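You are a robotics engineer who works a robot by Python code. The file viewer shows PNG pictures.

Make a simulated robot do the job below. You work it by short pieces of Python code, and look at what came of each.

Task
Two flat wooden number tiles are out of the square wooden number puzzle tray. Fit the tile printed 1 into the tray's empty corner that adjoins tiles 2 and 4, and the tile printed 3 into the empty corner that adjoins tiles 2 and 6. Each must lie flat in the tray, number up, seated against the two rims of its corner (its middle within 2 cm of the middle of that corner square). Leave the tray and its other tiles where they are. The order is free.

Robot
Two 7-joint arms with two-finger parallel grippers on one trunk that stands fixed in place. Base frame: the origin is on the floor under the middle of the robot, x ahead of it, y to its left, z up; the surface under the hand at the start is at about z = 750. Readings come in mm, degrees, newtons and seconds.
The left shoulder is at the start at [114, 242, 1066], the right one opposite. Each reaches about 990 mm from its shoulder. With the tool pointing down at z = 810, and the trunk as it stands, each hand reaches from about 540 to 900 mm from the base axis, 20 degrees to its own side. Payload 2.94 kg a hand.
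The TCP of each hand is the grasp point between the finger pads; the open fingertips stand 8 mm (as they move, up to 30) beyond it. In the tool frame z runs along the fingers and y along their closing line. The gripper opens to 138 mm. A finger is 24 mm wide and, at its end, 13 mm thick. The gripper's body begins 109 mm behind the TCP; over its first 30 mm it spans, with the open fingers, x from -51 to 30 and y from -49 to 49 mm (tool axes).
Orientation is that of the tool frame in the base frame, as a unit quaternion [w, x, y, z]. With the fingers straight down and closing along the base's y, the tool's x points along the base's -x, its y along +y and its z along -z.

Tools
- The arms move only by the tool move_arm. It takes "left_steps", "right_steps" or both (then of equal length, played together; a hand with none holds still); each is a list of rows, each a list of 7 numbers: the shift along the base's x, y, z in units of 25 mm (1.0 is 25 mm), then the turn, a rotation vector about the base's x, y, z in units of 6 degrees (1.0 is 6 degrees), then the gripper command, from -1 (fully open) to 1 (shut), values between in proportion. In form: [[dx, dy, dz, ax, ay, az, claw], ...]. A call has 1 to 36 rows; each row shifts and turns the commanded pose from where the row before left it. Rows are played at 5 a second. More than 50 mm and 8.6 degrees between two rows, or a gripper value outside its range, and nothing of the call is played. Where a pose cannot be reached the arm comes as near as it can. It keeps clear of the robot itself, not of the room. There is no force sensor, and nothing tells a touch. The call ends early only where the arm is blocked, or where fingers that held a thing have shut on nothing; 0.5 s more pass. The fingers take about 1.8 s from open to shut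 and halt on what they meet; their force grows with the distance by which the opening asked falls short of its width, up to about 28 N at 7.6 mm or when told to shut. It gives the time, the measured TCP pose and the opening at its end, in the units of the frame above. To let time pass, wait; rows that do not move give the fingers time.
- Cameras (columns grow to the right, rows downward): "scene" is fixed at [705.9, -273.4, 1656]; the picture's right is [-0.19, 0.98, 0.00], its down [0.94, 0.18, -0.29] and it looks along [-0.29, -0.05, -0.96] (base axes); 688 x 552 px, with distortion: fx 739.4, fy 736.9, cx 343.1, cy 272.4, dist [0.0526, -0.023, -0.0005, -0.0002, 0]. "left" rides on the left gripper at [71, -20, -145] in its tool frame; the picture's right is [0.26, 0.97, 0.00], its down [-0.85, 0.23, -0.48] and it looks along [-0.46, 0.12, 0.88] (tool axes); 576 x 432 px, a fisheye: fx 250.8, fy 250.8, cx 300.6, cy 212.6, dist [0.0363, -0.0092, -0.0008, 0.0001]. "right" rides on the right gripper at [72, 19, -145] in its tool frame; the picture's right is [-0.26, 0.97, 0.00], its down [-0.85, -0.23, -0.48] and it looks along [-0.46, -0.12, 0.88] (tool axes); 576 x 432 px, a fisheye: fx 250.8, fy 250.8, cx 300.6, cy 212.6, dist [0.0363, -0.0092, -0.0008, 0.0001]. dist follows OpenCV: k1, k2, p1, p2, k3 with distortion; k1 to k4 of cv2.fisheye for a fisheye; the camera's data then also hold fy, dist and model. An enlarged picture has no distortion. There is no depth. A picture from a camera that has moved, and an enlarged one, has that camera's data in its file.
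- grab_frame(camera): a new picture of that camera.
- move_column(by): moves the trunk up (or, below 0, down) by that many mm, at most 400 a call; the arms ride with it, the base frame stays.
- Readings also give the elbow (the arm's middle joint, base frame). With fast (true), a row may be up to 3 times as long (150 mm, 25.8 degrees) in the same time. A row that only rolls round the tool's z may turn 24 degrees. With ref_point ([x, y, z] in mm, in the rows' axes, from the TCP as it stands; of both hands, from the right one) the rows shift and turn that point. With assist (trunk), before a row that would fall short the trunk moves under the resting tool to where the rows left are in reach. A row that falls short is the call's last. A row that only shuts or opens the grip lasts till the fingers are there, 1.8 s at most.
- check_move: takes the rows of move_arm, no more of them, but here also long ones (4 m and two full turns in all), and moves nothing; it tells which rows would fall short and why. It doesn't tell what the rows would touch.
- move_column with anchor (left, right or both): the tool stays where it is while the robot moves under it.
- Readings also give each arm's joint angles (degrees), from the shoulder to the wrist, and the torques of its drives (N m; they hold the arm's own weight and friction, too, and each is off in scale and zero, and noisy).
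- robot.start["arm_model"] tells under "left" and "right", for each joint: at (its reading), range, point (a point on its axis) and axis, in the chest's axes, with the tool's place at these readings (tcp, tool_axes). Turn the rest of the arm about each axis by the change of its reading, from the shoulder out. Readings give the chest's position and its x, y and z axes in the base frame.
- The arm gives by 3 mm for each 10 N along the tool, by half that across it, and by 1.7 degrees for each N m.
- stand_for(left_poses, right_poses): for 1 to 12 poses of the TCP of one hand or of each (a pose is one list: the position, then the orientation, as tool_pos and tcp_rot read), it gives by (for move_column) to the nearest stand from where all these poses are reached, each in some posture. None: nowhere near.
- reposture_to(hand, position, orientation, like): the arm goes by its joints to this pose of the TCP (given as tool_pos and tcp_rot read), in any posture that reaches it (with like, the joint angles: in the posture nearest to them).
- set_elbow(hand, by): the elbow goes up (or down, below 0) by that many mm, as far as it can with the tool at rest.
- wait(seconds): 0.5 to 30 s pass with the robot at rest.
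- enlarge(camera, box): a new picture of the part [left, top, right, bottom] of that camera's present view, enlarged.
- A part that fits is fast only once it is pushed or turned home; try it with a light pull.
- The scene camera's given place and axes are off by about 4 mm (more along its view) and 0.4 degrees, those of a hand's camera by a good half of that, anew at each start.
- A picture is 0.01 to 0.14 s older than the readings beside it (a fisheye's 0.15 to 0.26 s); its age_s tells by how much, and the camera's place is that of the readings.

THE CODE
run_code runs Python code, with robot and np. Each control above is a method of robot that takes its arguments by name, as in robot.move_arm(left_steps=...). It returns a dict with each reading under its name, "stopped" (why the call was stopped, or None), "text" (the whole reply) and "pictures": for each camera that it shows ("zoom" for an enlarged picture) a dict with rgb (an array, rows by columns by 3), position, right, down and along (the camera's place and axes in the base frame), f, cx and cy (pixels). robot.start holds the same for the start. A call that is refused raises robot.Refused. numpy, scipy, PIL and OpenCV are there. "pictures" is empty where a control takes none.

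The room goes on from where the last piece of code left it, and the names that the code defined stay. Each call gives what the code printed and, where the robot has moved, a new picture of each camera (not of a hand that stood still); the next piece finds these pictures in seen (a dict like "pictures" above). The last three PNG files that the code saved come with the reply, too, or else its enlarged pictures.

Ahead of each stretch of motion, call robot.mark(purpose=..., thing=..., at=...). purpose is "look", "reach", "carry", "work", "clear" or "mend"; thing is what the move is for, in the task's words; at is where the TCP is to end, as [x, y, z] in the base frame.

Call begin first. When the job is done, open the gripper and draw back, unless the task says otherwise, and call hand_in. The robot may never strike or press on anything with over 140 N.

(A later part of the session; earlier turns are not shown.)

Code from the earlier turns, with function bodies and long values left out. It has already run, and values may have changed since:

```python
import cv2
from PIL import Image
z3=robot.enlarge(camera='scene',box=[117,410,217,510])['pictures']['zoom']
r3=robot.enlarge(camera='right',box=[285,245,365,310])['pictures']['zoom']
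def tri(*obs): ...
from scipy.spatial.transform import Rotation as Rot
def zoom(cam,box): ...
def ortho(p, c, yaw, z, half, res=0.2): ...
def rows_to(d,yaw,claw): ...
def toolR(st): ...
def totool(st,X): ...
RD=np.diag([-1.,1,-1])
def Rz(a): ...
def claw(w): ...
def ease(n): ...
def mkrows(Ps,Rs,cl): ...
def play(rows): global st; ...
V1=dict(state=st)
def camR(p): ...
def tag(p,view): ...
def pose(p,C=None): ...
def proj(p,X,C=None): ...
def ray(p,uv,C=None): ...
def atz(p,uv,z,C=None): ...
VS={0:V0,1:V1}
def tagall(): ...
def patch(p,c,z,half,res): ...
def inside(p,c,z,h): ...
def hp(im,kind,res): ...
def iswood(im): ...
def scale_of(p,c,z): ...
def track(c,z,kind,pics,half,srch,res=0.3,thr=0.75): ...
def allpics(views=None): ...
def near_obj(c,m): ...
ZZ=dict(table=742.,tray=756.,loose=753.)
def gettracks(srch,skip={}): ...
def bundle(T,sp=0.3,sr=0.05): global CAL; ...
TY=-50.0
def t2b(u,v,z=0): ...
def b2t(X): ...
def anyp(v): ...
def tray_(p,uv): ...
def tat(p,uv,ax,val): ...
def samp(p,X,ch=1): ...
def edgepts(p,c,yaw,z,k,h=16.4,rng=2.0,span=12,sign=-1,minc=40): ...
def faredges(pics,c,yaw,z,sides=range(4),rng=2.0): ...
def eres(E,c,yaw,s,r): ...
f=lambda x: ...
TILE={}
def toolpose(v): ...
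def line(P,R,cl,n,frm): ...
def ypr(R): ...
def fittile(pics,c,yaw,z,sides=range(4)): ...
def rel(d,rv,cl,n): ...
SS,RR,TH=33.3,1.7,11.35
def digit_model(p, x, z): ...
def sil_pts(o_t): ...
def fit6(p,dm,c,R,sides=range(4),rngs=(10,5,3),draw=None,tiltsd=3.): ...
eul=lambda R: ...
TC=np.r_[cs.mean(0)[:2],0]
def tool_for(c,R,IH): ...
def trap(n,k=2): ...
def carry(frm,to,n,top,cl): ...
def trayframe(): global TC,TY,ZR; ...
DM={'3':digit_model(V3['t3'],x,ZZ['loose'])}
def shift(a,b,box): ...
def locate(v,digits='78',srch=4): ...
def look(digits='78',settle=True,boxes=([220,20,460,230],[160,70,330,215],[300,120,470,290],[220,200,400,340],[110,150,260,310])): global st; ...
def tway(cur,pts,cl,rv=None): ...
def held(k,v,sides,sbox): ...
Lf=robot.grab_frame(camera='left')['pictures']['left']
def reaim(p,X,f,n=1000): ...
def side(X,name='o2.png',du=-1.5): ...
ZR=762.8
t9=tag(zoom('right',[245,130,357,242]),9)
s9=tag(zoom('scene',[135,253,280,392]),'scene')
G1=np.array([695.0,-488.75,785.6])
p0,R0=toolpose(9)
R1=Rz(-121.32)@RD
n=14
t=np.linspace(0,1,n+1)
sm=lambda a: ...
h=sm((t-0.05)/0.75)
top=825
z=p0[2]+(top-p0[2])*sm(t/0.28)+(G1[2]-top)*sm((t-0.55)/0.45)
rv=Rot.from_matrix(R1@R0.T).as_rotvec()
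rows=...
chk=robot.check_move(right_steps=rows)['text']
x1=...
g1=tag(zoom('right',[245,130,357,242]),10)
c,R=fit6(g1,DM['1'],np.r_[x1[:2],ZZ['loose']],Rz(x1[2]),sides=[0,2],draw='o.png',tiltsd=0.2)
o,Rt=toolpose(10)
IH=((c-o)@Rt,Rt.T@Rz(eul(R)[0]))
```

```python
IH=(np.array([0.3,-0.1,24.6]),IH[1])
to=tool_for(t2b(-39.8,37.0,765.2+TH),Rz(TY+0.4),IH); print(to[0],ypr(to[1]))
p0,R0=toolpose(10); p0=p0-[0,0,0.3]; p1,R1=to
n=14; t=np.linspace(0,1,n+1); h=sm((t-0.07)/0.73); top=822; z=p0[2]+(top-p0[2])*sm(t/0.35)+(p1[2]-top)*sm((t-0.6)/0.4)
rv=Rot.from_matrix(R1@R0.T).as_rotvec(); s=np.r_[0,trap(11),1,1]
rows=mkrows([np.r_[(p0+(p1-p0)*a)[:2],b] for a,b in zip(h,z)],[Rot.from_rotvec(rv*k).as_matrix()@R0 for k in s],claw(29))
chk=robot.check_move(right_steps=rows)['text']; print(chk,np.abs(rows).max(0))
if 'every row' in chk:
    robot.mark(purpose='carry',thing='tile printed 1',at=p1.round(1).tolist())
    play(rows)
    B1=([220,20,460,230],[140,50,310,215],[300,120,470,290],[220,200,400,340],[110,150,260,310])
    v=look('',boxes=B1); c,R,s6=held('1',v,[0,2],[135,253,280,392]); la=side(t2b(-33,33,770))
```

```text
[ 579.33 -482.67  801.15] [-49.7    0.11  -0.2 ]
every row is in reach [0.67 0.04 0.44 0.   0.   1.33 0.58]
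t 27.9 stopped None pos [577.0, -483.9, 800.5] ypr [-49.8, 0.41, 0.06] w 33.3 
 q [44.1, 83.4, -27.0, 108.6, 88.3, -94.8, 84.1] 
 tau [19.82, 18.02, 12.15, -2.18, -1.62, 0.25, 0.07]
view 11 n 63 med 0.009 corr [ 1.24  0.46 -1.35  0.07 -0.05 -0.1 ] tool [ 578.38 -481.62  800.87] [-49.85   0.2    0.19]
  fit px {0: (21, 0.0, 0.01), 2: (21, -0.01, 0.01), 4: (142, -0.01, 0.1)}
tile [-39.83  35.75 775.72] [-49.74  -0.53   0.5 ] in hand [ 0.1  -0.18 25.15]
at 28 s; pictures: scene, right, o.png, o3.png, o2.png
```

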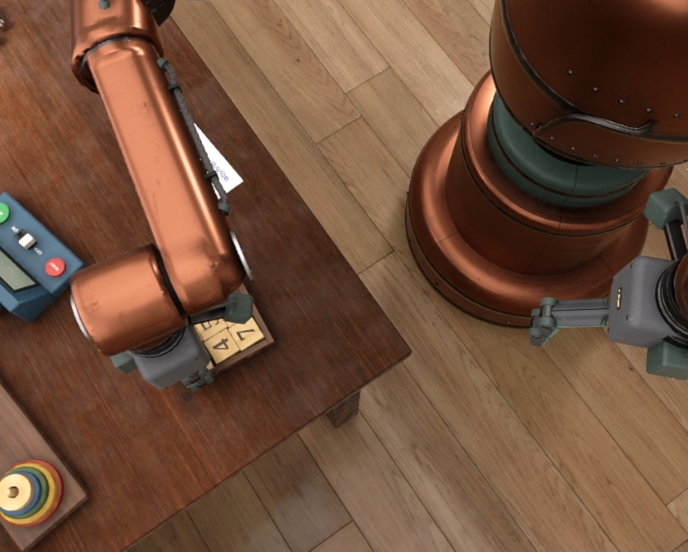

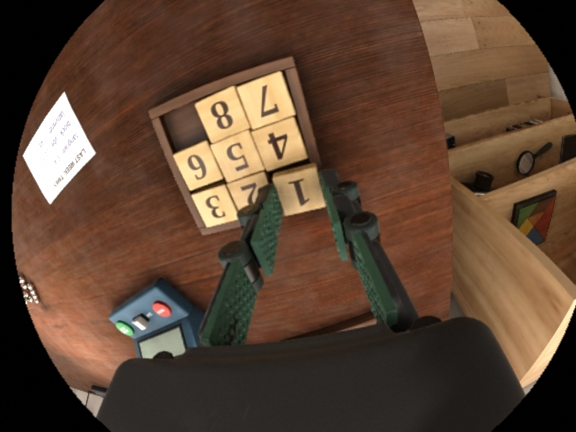

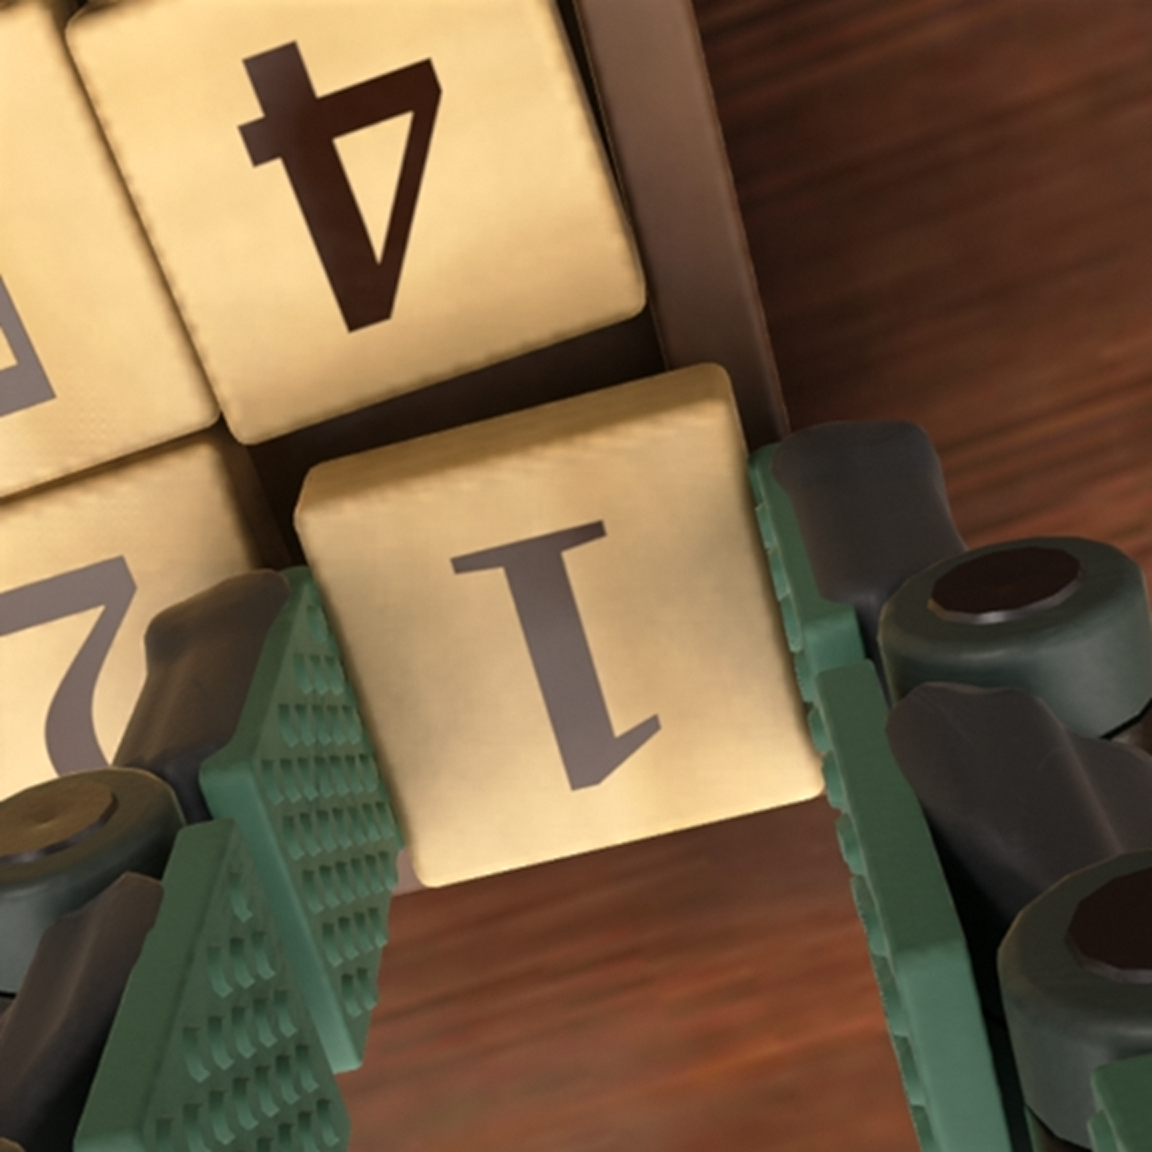

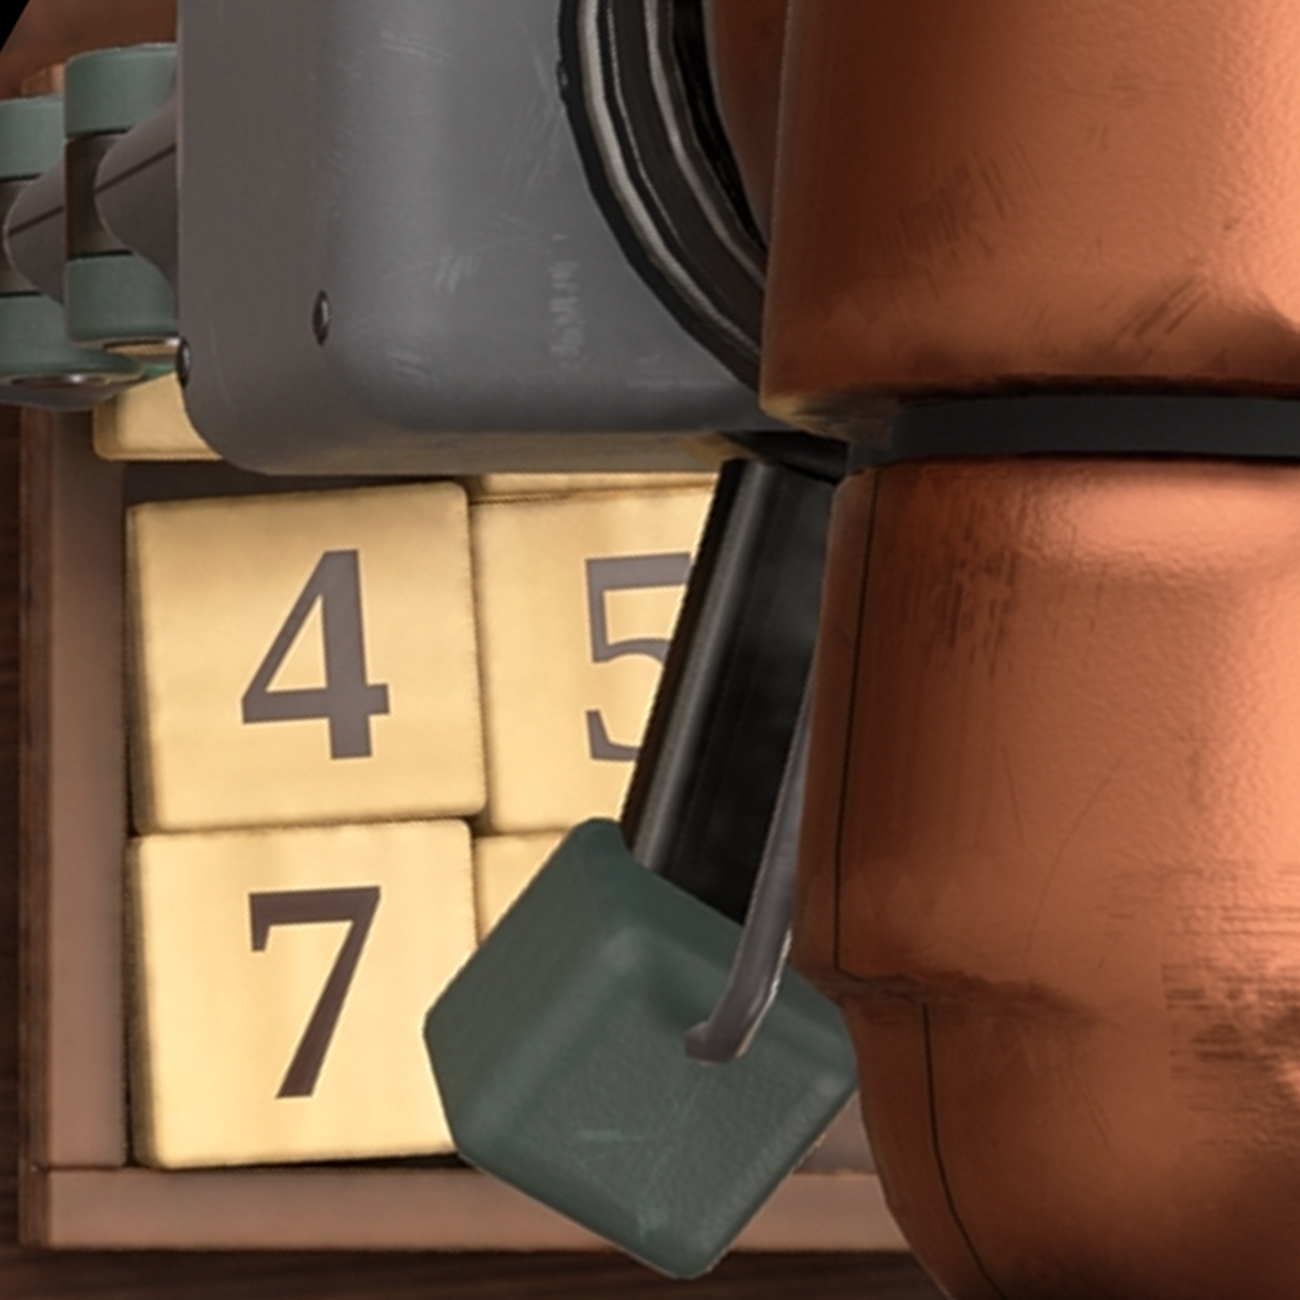

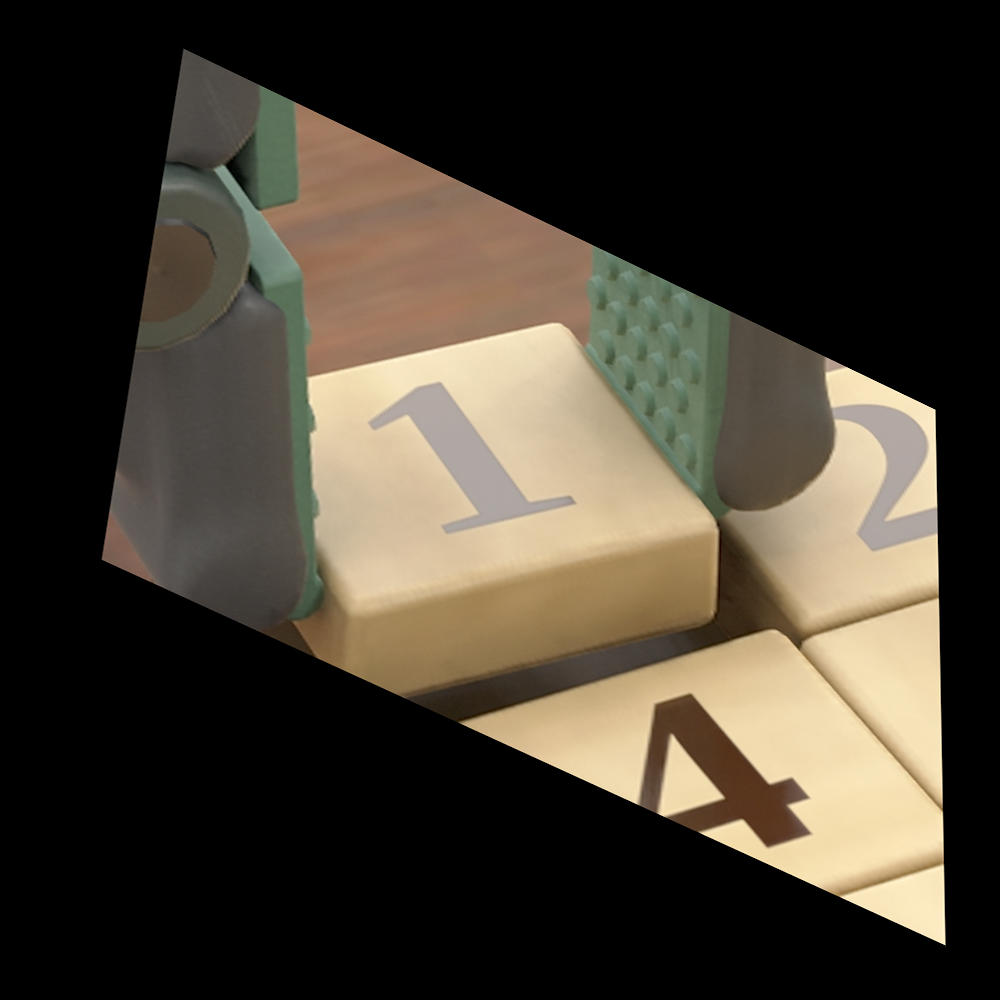

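```python
o,Rt=toolpose(v); IH=((c-o)@Rt,Rt.T@R)
robot.mark(purpose='carry',thing='tile printed 1',at=t2b(-34,32.7,800.5).round(1).tolist())
play(tway((-39.8,35.7,0),[(-38.4,35.0,-0.3),(-35.4,33.5,-0.4),(-33.9,32.6,-0.4)],claw(29)))
v=look('',boxes=B1)
def show1(v):
    o,Rt=toolpose(v); c0=o+Rt@IH[0]; print('by grip',b2t(c0),eul(Rt@IH[1]))
    c,R=fit6(VS[v]['t'],DM['1'],c0,Rt@IH[1],sides=[0],tiltsd=.2); print('by picture',b2t(c),eul(R))
    Image.fromarray(cv2.resize(VS[v]['t']['rgb'],None,fx=2,fy=2,interpolation=cv2.INTER_CUBIC)).save('o.png')
    w=tag(zoom('right',[150,55,350,245]),v); Image.fromarray(ortho(w,TC,TY,ZR,65,0.1)).save('o3.png')
show1(v)
```

```text
t 29.5 stopped None pos [570.8, -486.1, 800.0] ypr [-49.8, 0.41, 0.06] w 33.3 
 q [42.7, 84.5, -26.4, 109.5, 88.7, -94.0, 84.1] 
 tau [19.16, 18.28, 11.72, -2.69, -1.71, 0.28, 0.18]
view 12 n 67 med 0.01 corr [ 0.73  1.26 -2.01  0.04 -0.12 -0.14] tool [ 572.06 -483.9   799.45] [-49.88   0.2    0.16]
by grip [-33.51  33.42 774.3 ] [-49.77  -0.53   0.47]
  fit px {0: (21, -0.02, 0.02), 4: (142, -0.01, 0.1)}
by picture [-33.53  33.34 774.49] [-49.77  -0.37   0.48]
at 30 s; pictures: scene, right, o.png, o3.png
```

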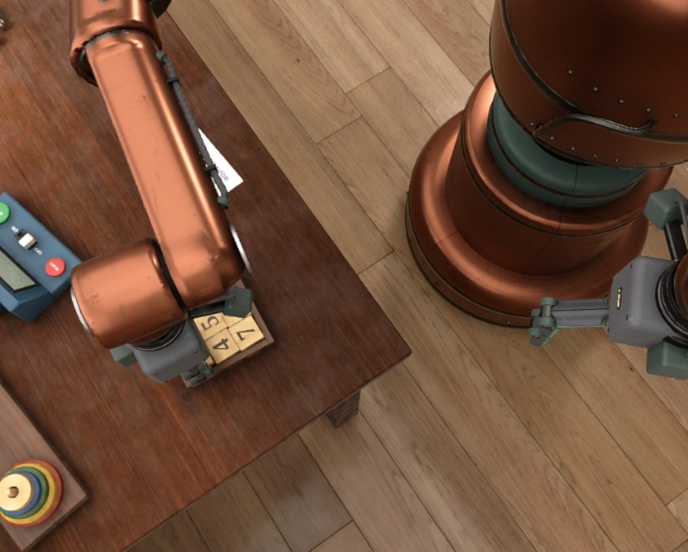

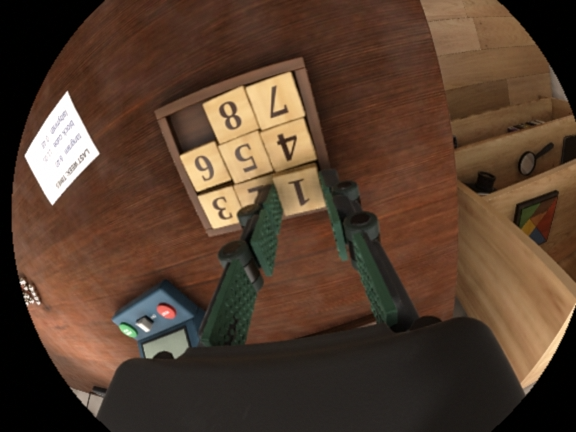

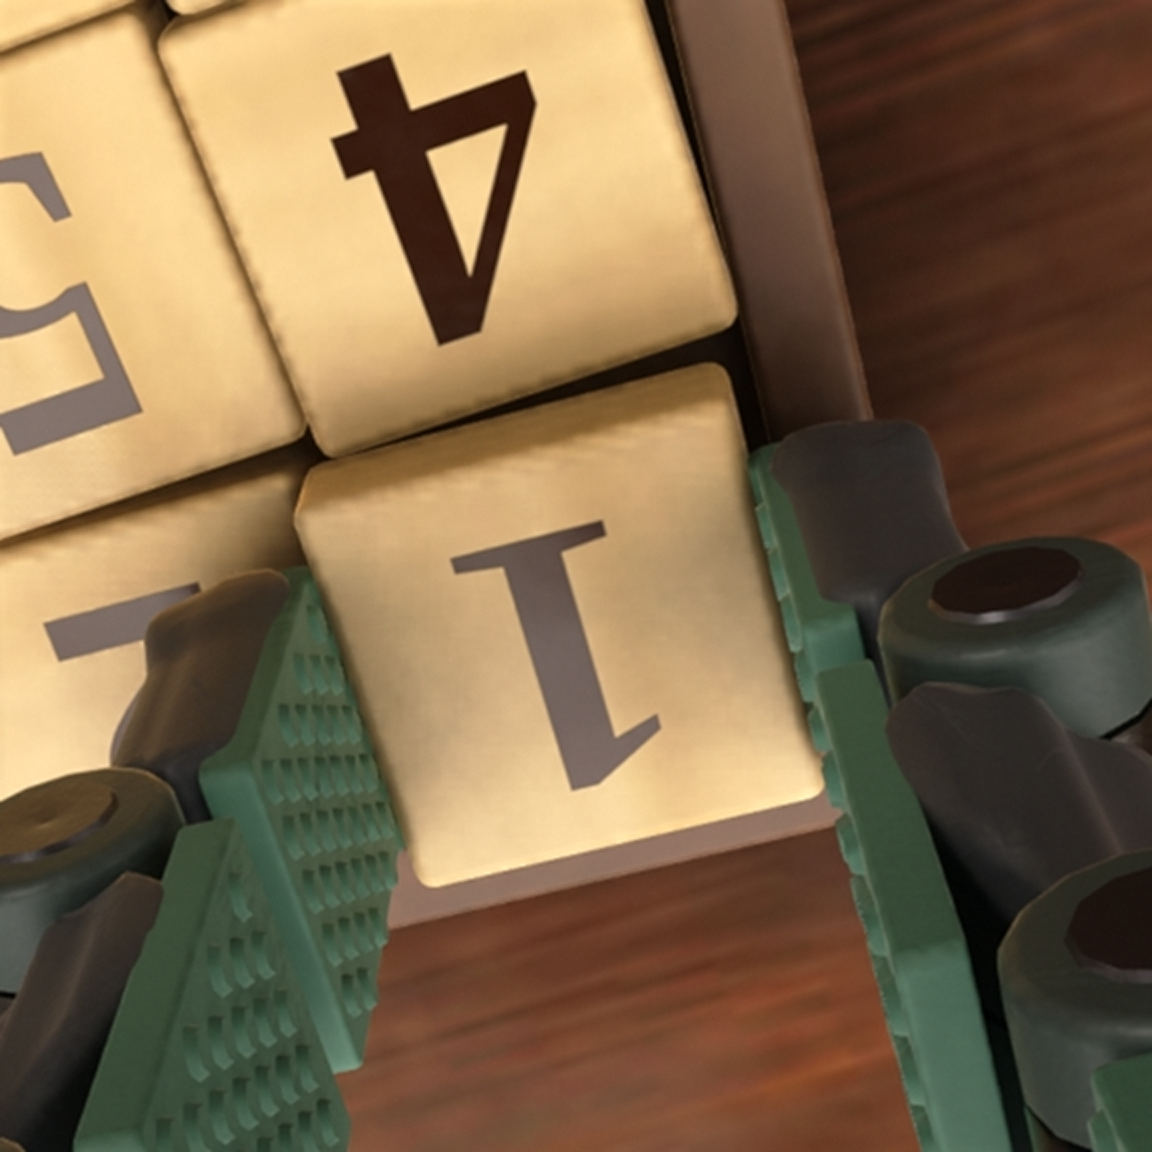

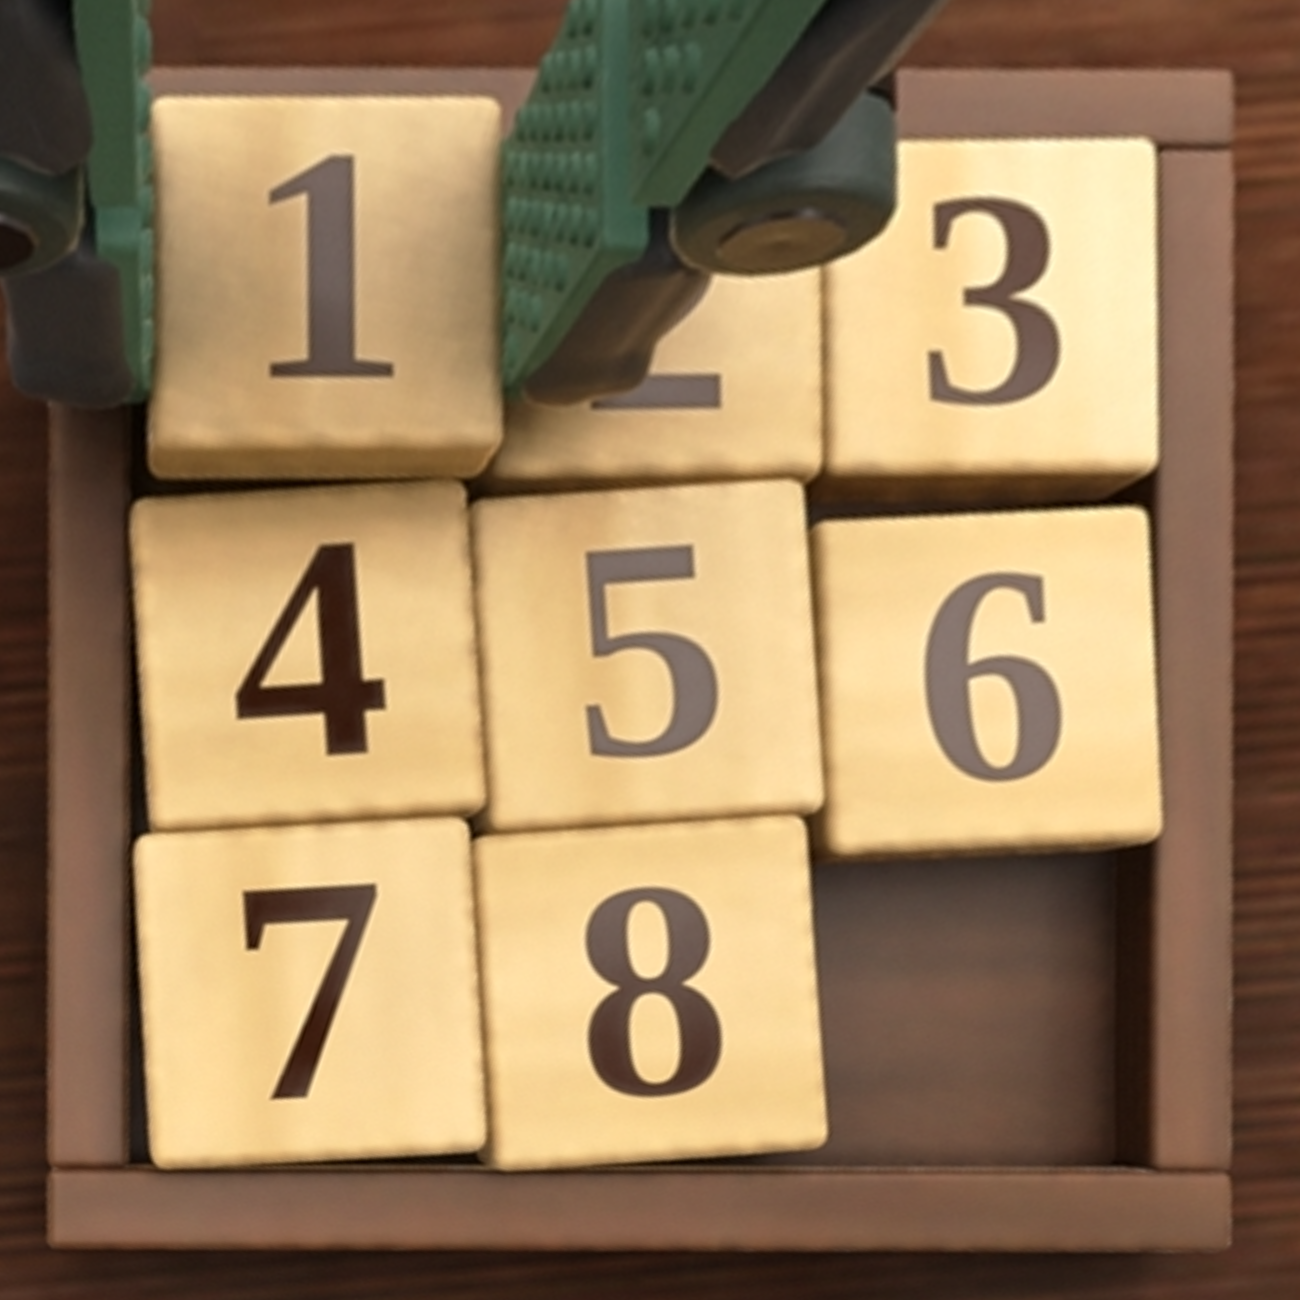

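```python
robot.mark(purpose='carry',thing='tile printed 1',at=t2b(-35.4,33.4,796.5).round(1).tolist())
play(tway((0,0,0),[(-0.3,-0.4,-1.5),(-1.1,-0.3,-2.7),(-1.8,0.0,-2.8)],claw(29)))
v=look('',boxes=B1); show1(v); la=side(t2b(-33,33,768),du=0)
```

```text
t 30.8 stopped None pos [571.0, -484.0, 796.7] ypr [-49.8, 0.41, 0.06] w 33.3 
 q [42.6, 84.3, -26.5, 109.6, 88.4, -93.8, 84.2] 
 tau [19.79, 17.26, 11.48, -3.14, -1.73, 0.27, 0.08]
view 13 n 64 med 0.011 corr [ 0.25 -0.37 -1.61 -0.08 -0.13 -0.07] tool [ 572.49 -483.53  796.3 ] [-49.87   0.2    0.17]
by grip [-34.09  33.42 771.15] [-49.76  -0.53   0.48]
  fit px {0: (21, -0.01, 0.01), 4: (142, -0.0, 0.1)}
by picture [-34.12  33.33 771.36] [-49.77  -0.34   0.48]
at 31 s; pictures: scene, right, o.png, o3.png, o2.png
```

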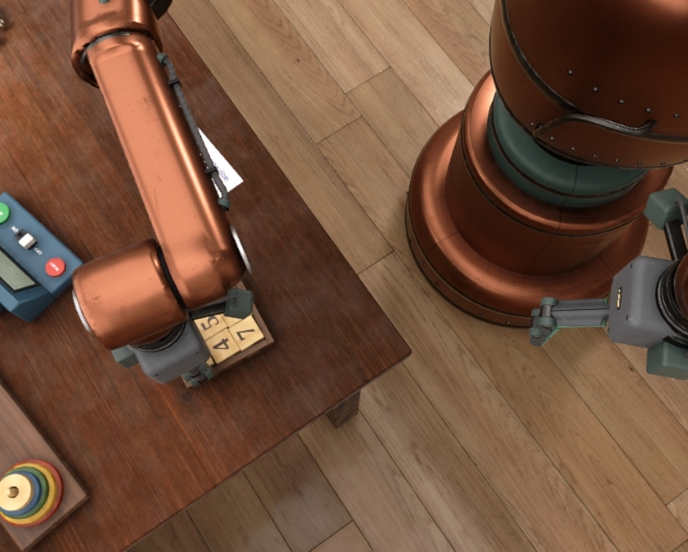

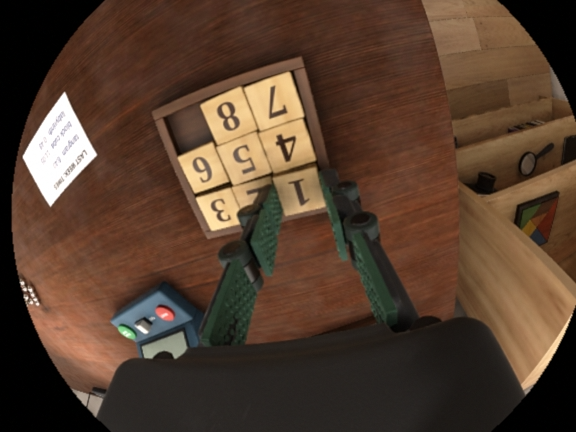

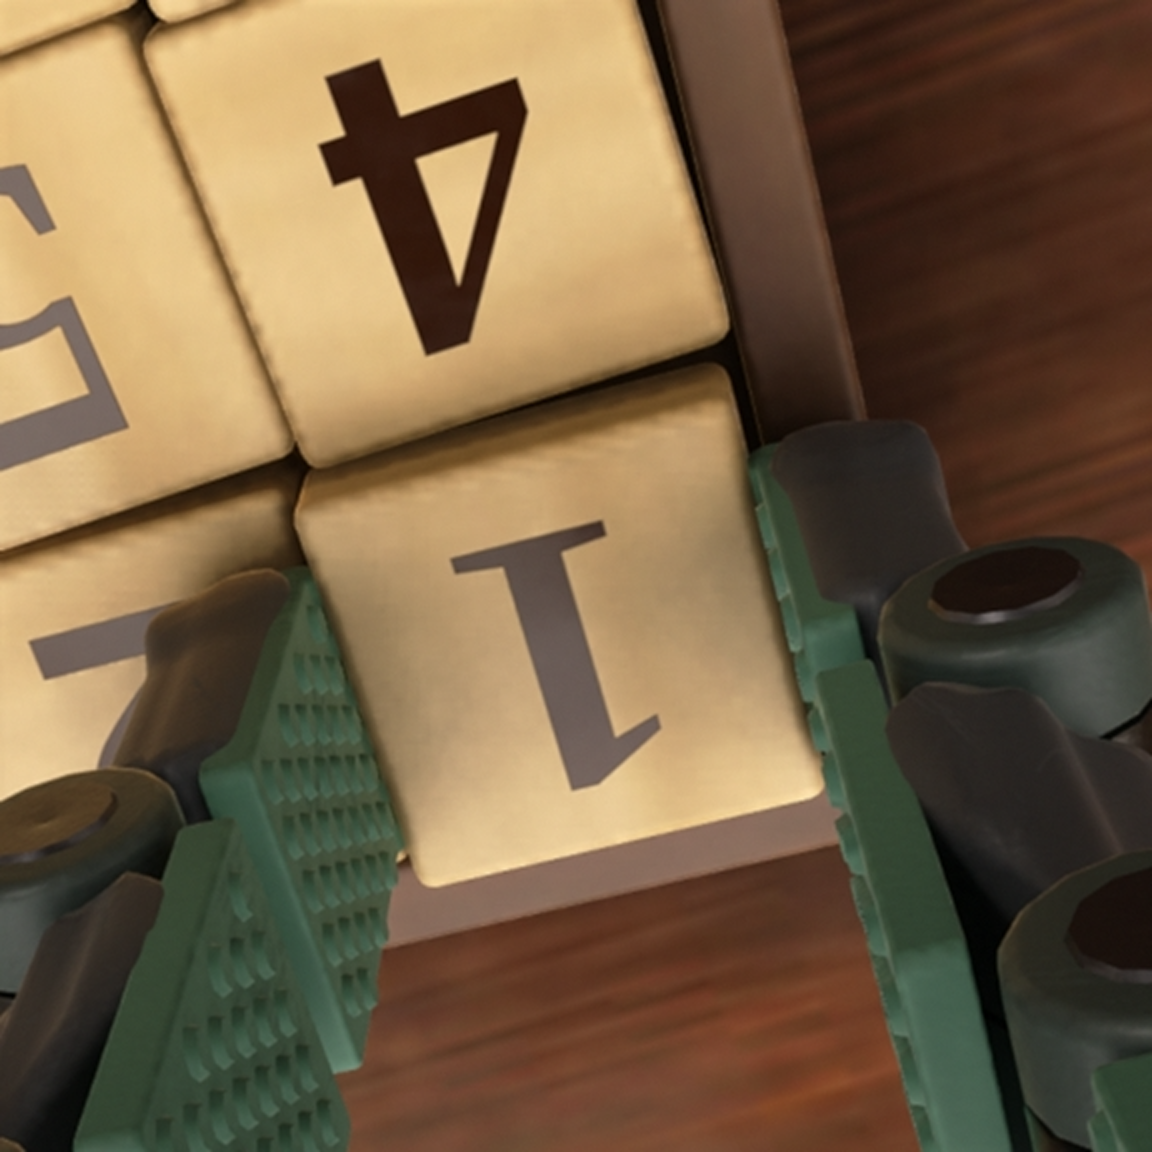

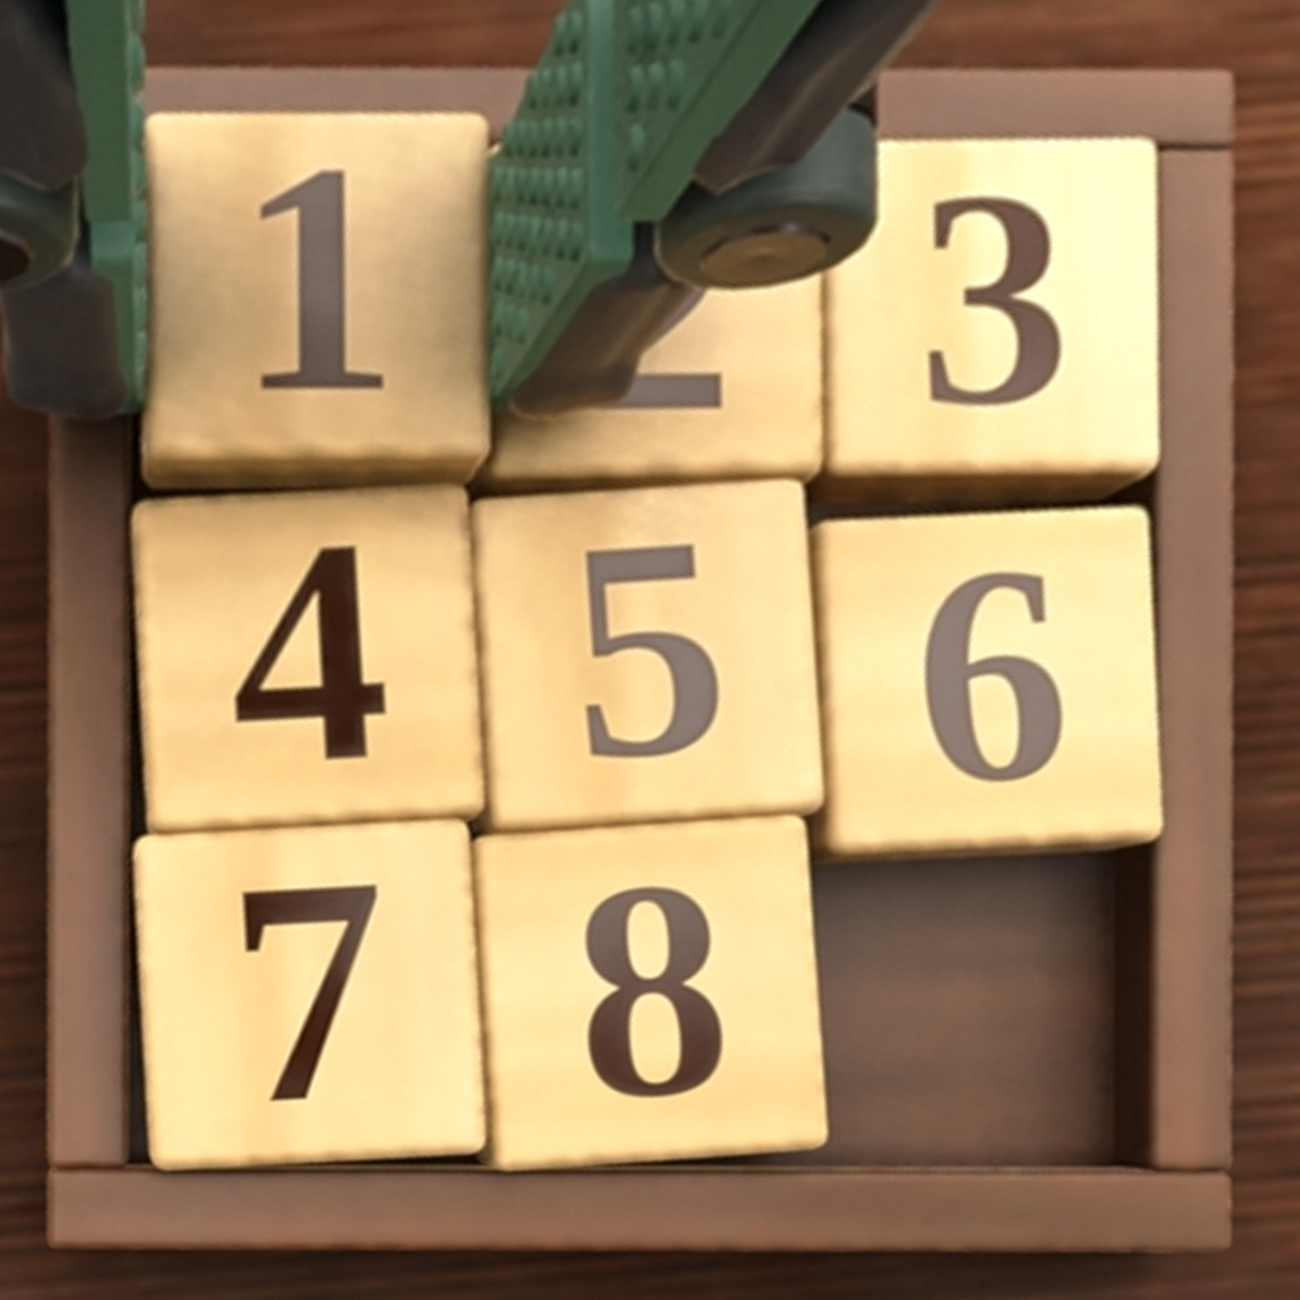

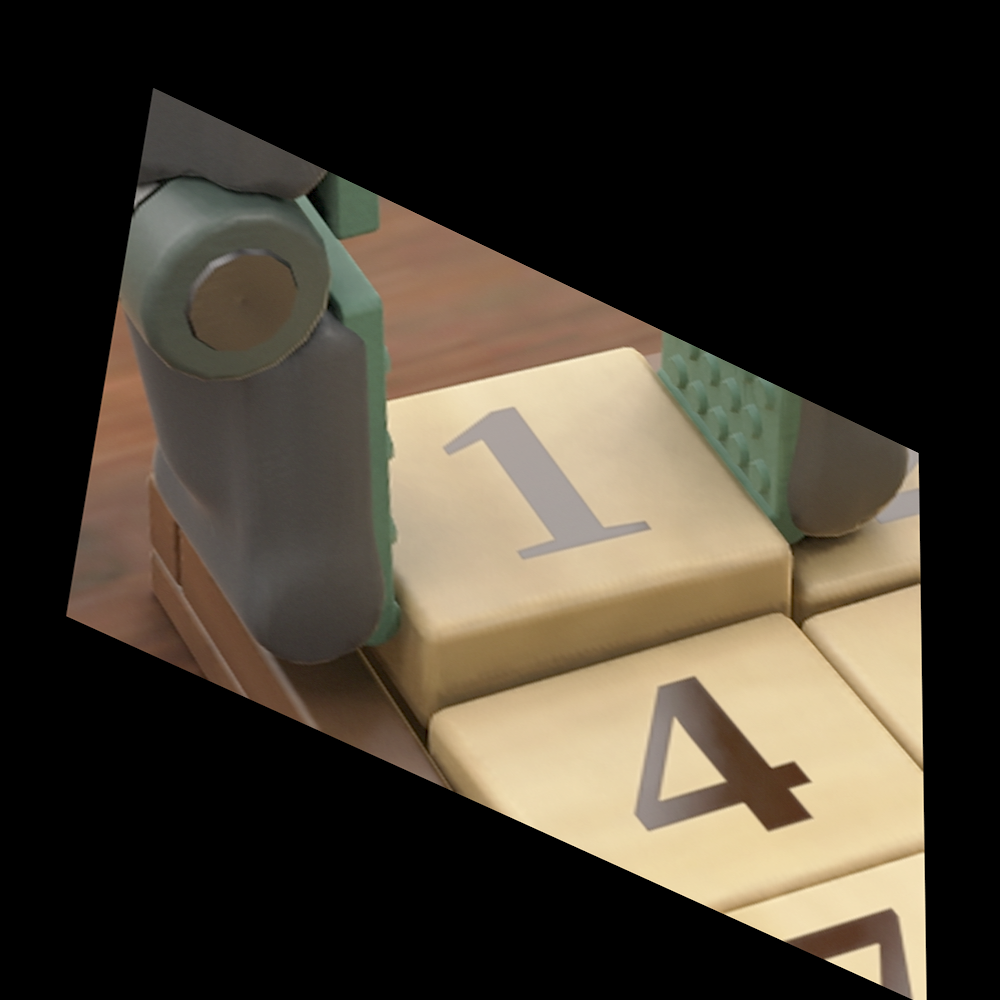

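```python
robot.mark(purpose='carry',thing='tile printed 1',at=t2b(-35.4,33.4,796.4).round(1).tolist())
play(tway((0,0,0),[(-1.3,0,0.1)],claw(29)))
robot.mark(purpose='clear',thing='tile printed 1',at=t2b(-35.4,33.4,796.4).round(1).tolist())
play(rel([0,0,0],[0,0,0],claw(41),1))
v=look('',settle=False,boxes=B1)
c,R=fit6(VS[v]['t'],DM['1'],t2b(-35.3,33.4,ZZ['tray']),Rz(-49.7),sides=[0],rngs=(14,8,4,3),draw='o.png'); print(b2t(c),eul(R))
la=side(t2b(-33,33,768),du=0)
```

```text
t 31.9 stopped None pos [572.6, -483.8, 796.5] ypr [-49.8, 0.41, 0.06] w 33.3 
 q [42.8, 84.1, -26.6, 109.4, 88.3, -93.9, 84.2] 
 tau [20.49, 17.04, 11.62, -2.92, -1.69, 0.25, 0.14]
t 32.4 stopped None pos [573.1, -483.9, 797.0] ypr [-49.8, 0.41, 0.06] w 40.5 
 q [42.9, 84.0, -26.7, 109.3, 88.4, -94.0, 84.1] 
 tau [20.37, 17.1, 11.89, -2.85, -1.57, 0.12, 0.13]
view 14 n 65 med 0.01 corr [ 0.1   0.97 -1.71 -0.08 -0.17 -0.07] tool [ 573.63 -482.8   796.86] [-49.88   0.22   0.13]
  fit px {0: (21, -0.0, 0.0), 4: (142, -0.0, 0.1)}
[-35.37  33.38 766.42] [-49.53   0.09  -0.19]
at 32 s; pictures: scene, right, o.png, o2.png
```

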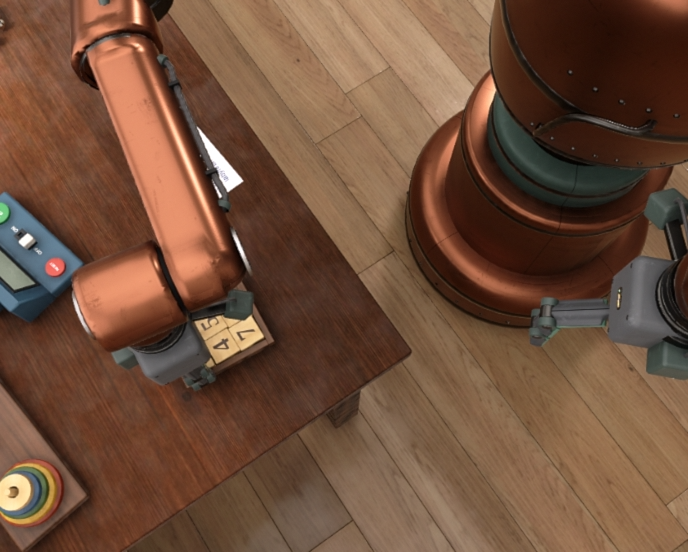

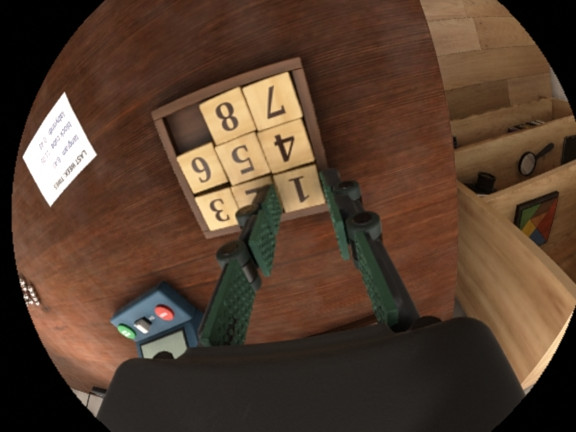

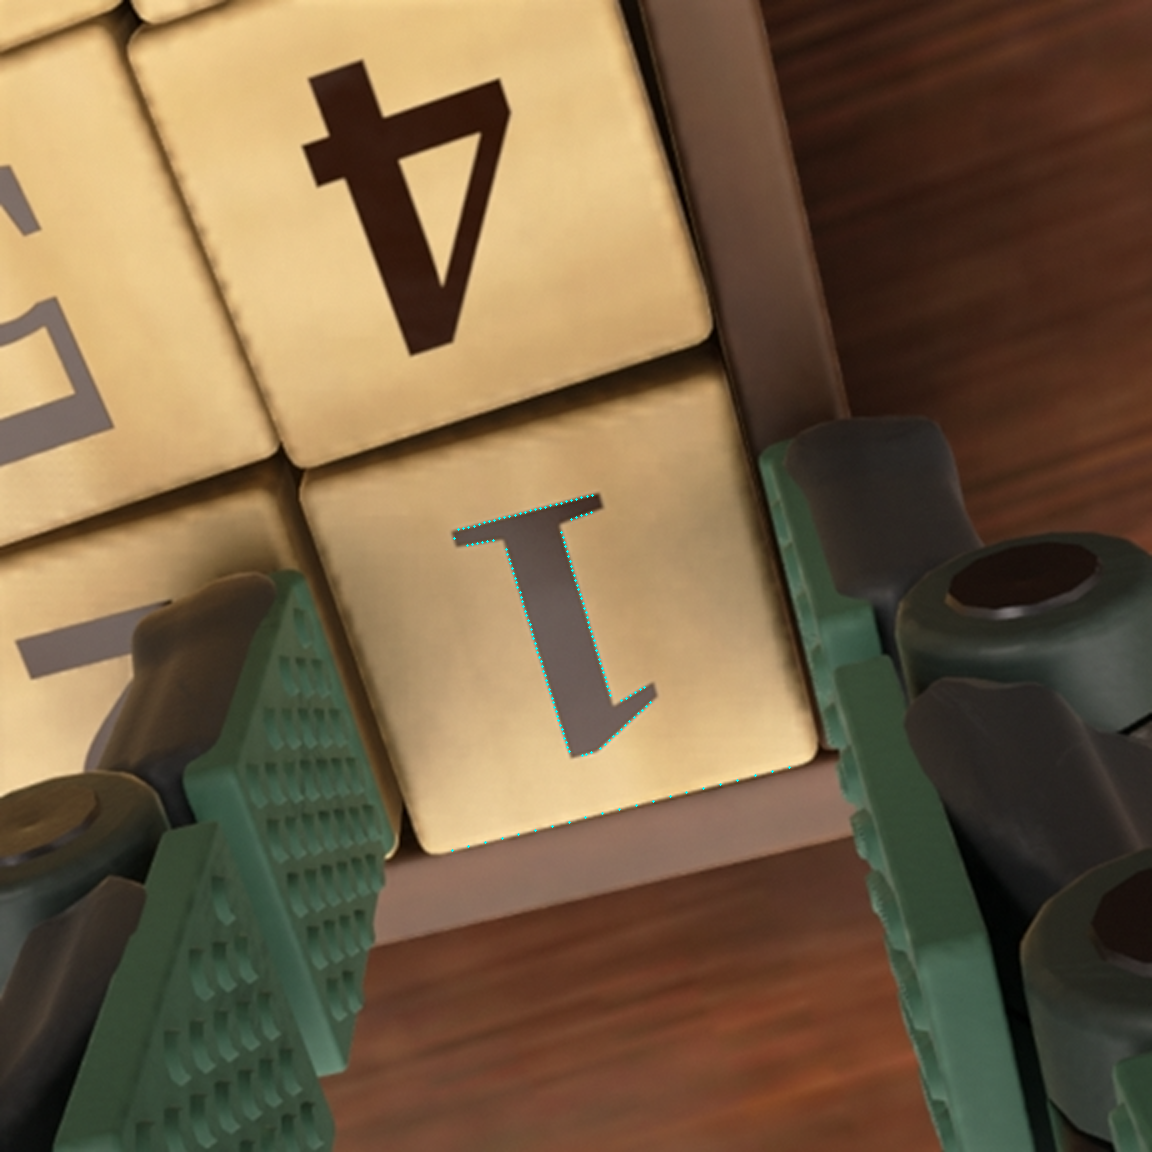

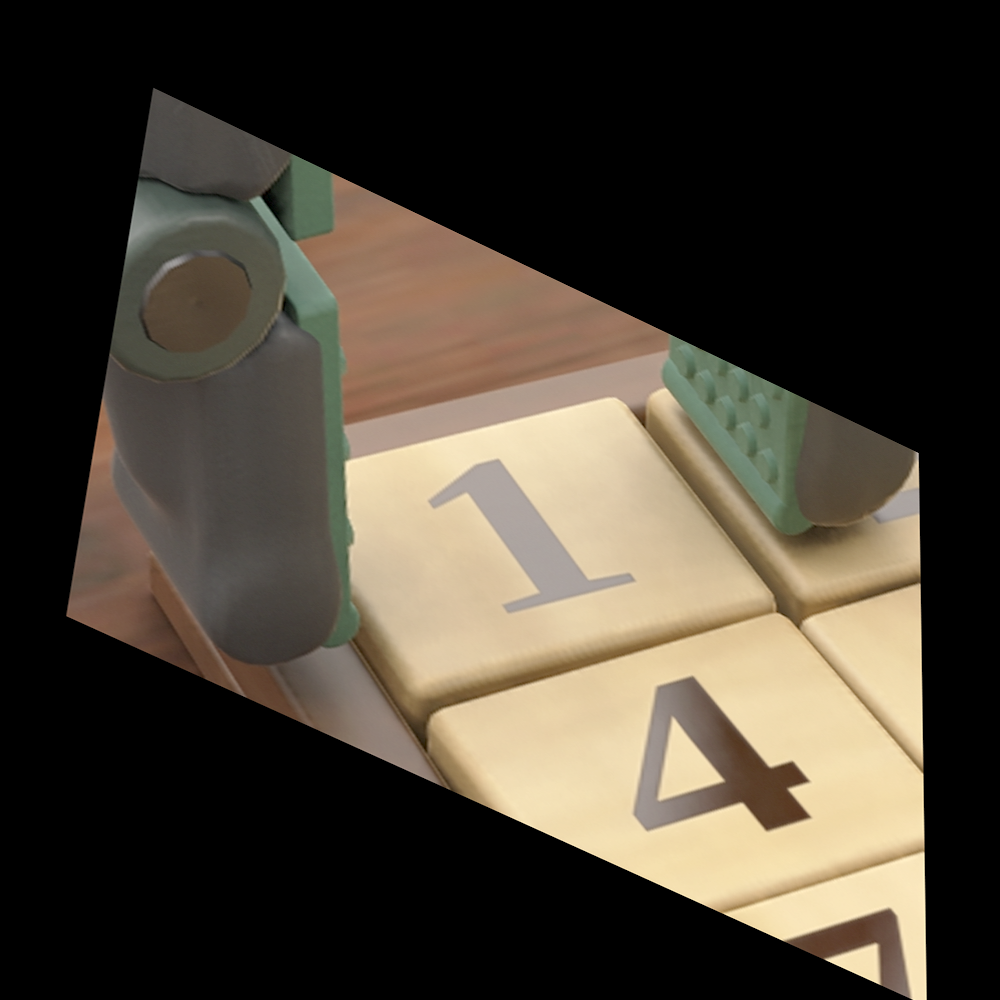

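```python
p0,R0=toolpose(v); p1=np.array([480,-495,935.]); n=10; t=np.linspace(0,1,n+1)
rows=mkrows([np.r_[(p0+(p1-p0)*a)[:2],p0[2]+(p1[2]-p0[2])*b] for a,b in zip(sm((t-0.15)/0.85),sm(t/0.9))],[R0]*(n+1),[claw(41)]*2+[-1]*(n-2))
robot.mark(purpose='clear',thing='number puzzle tray',at=p1.tolist())
play(rows)
sE=tag(zoom('scene',[135,253,280,392]),'scene'); Image.fromarray(ortho(sE,TC,TY,ZR,65,0.1)).save('o3.png')
for k,uv,sd in [('1',(-35.3,33.4),[0]),('3',(33.2,33.4),[3])]:
    c,R=fit6(sE,DM[k],t2b(*uv,ZZ['tray']),Rz(-49.6),sides=sd,tiltsd=.1); print(k,b2t(atz(sE,proj(sE,c),ZZ['tray'])),eul(R))
u=proj(Lf,t2b(0,10,765)); la=zoom('left',[u[0]-22,u[1]-30,u[0]+22,u[1]+35]); la['view']='L'; la['R0']=camR(la)
Image.fromarray(reaim(la,t2b(0,0,762),3200)).save('o2.png')
```

```text
t 35.0 stopped None pos [480.0, -495.8, 934.2] ypr [-49.8, -0.06, 0.15] w 138.0 
 q [34.4, 115.0, -15.3, 119.2, 115.1, -85.4, 79.9] 
 tau [12.59, 17.57, 9.71, -7.9, -1.46, 0.27, 0.08]
  fit px {0: (21, 0.18, 0.18), 4: (142, 0.2, 0.2)}
1 [-35.41  33.42 766.23] [-49.51  -0.04   0.04]
  fit px {3: (21, 0.01, 0.01), 4: (196, 0.05, 0.09)}
3 [ 32.55  33.63 766.23] [-49.5   -0.    -0.01]
at 35 s; pictures: scene, right, o3.png, o2.png
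```

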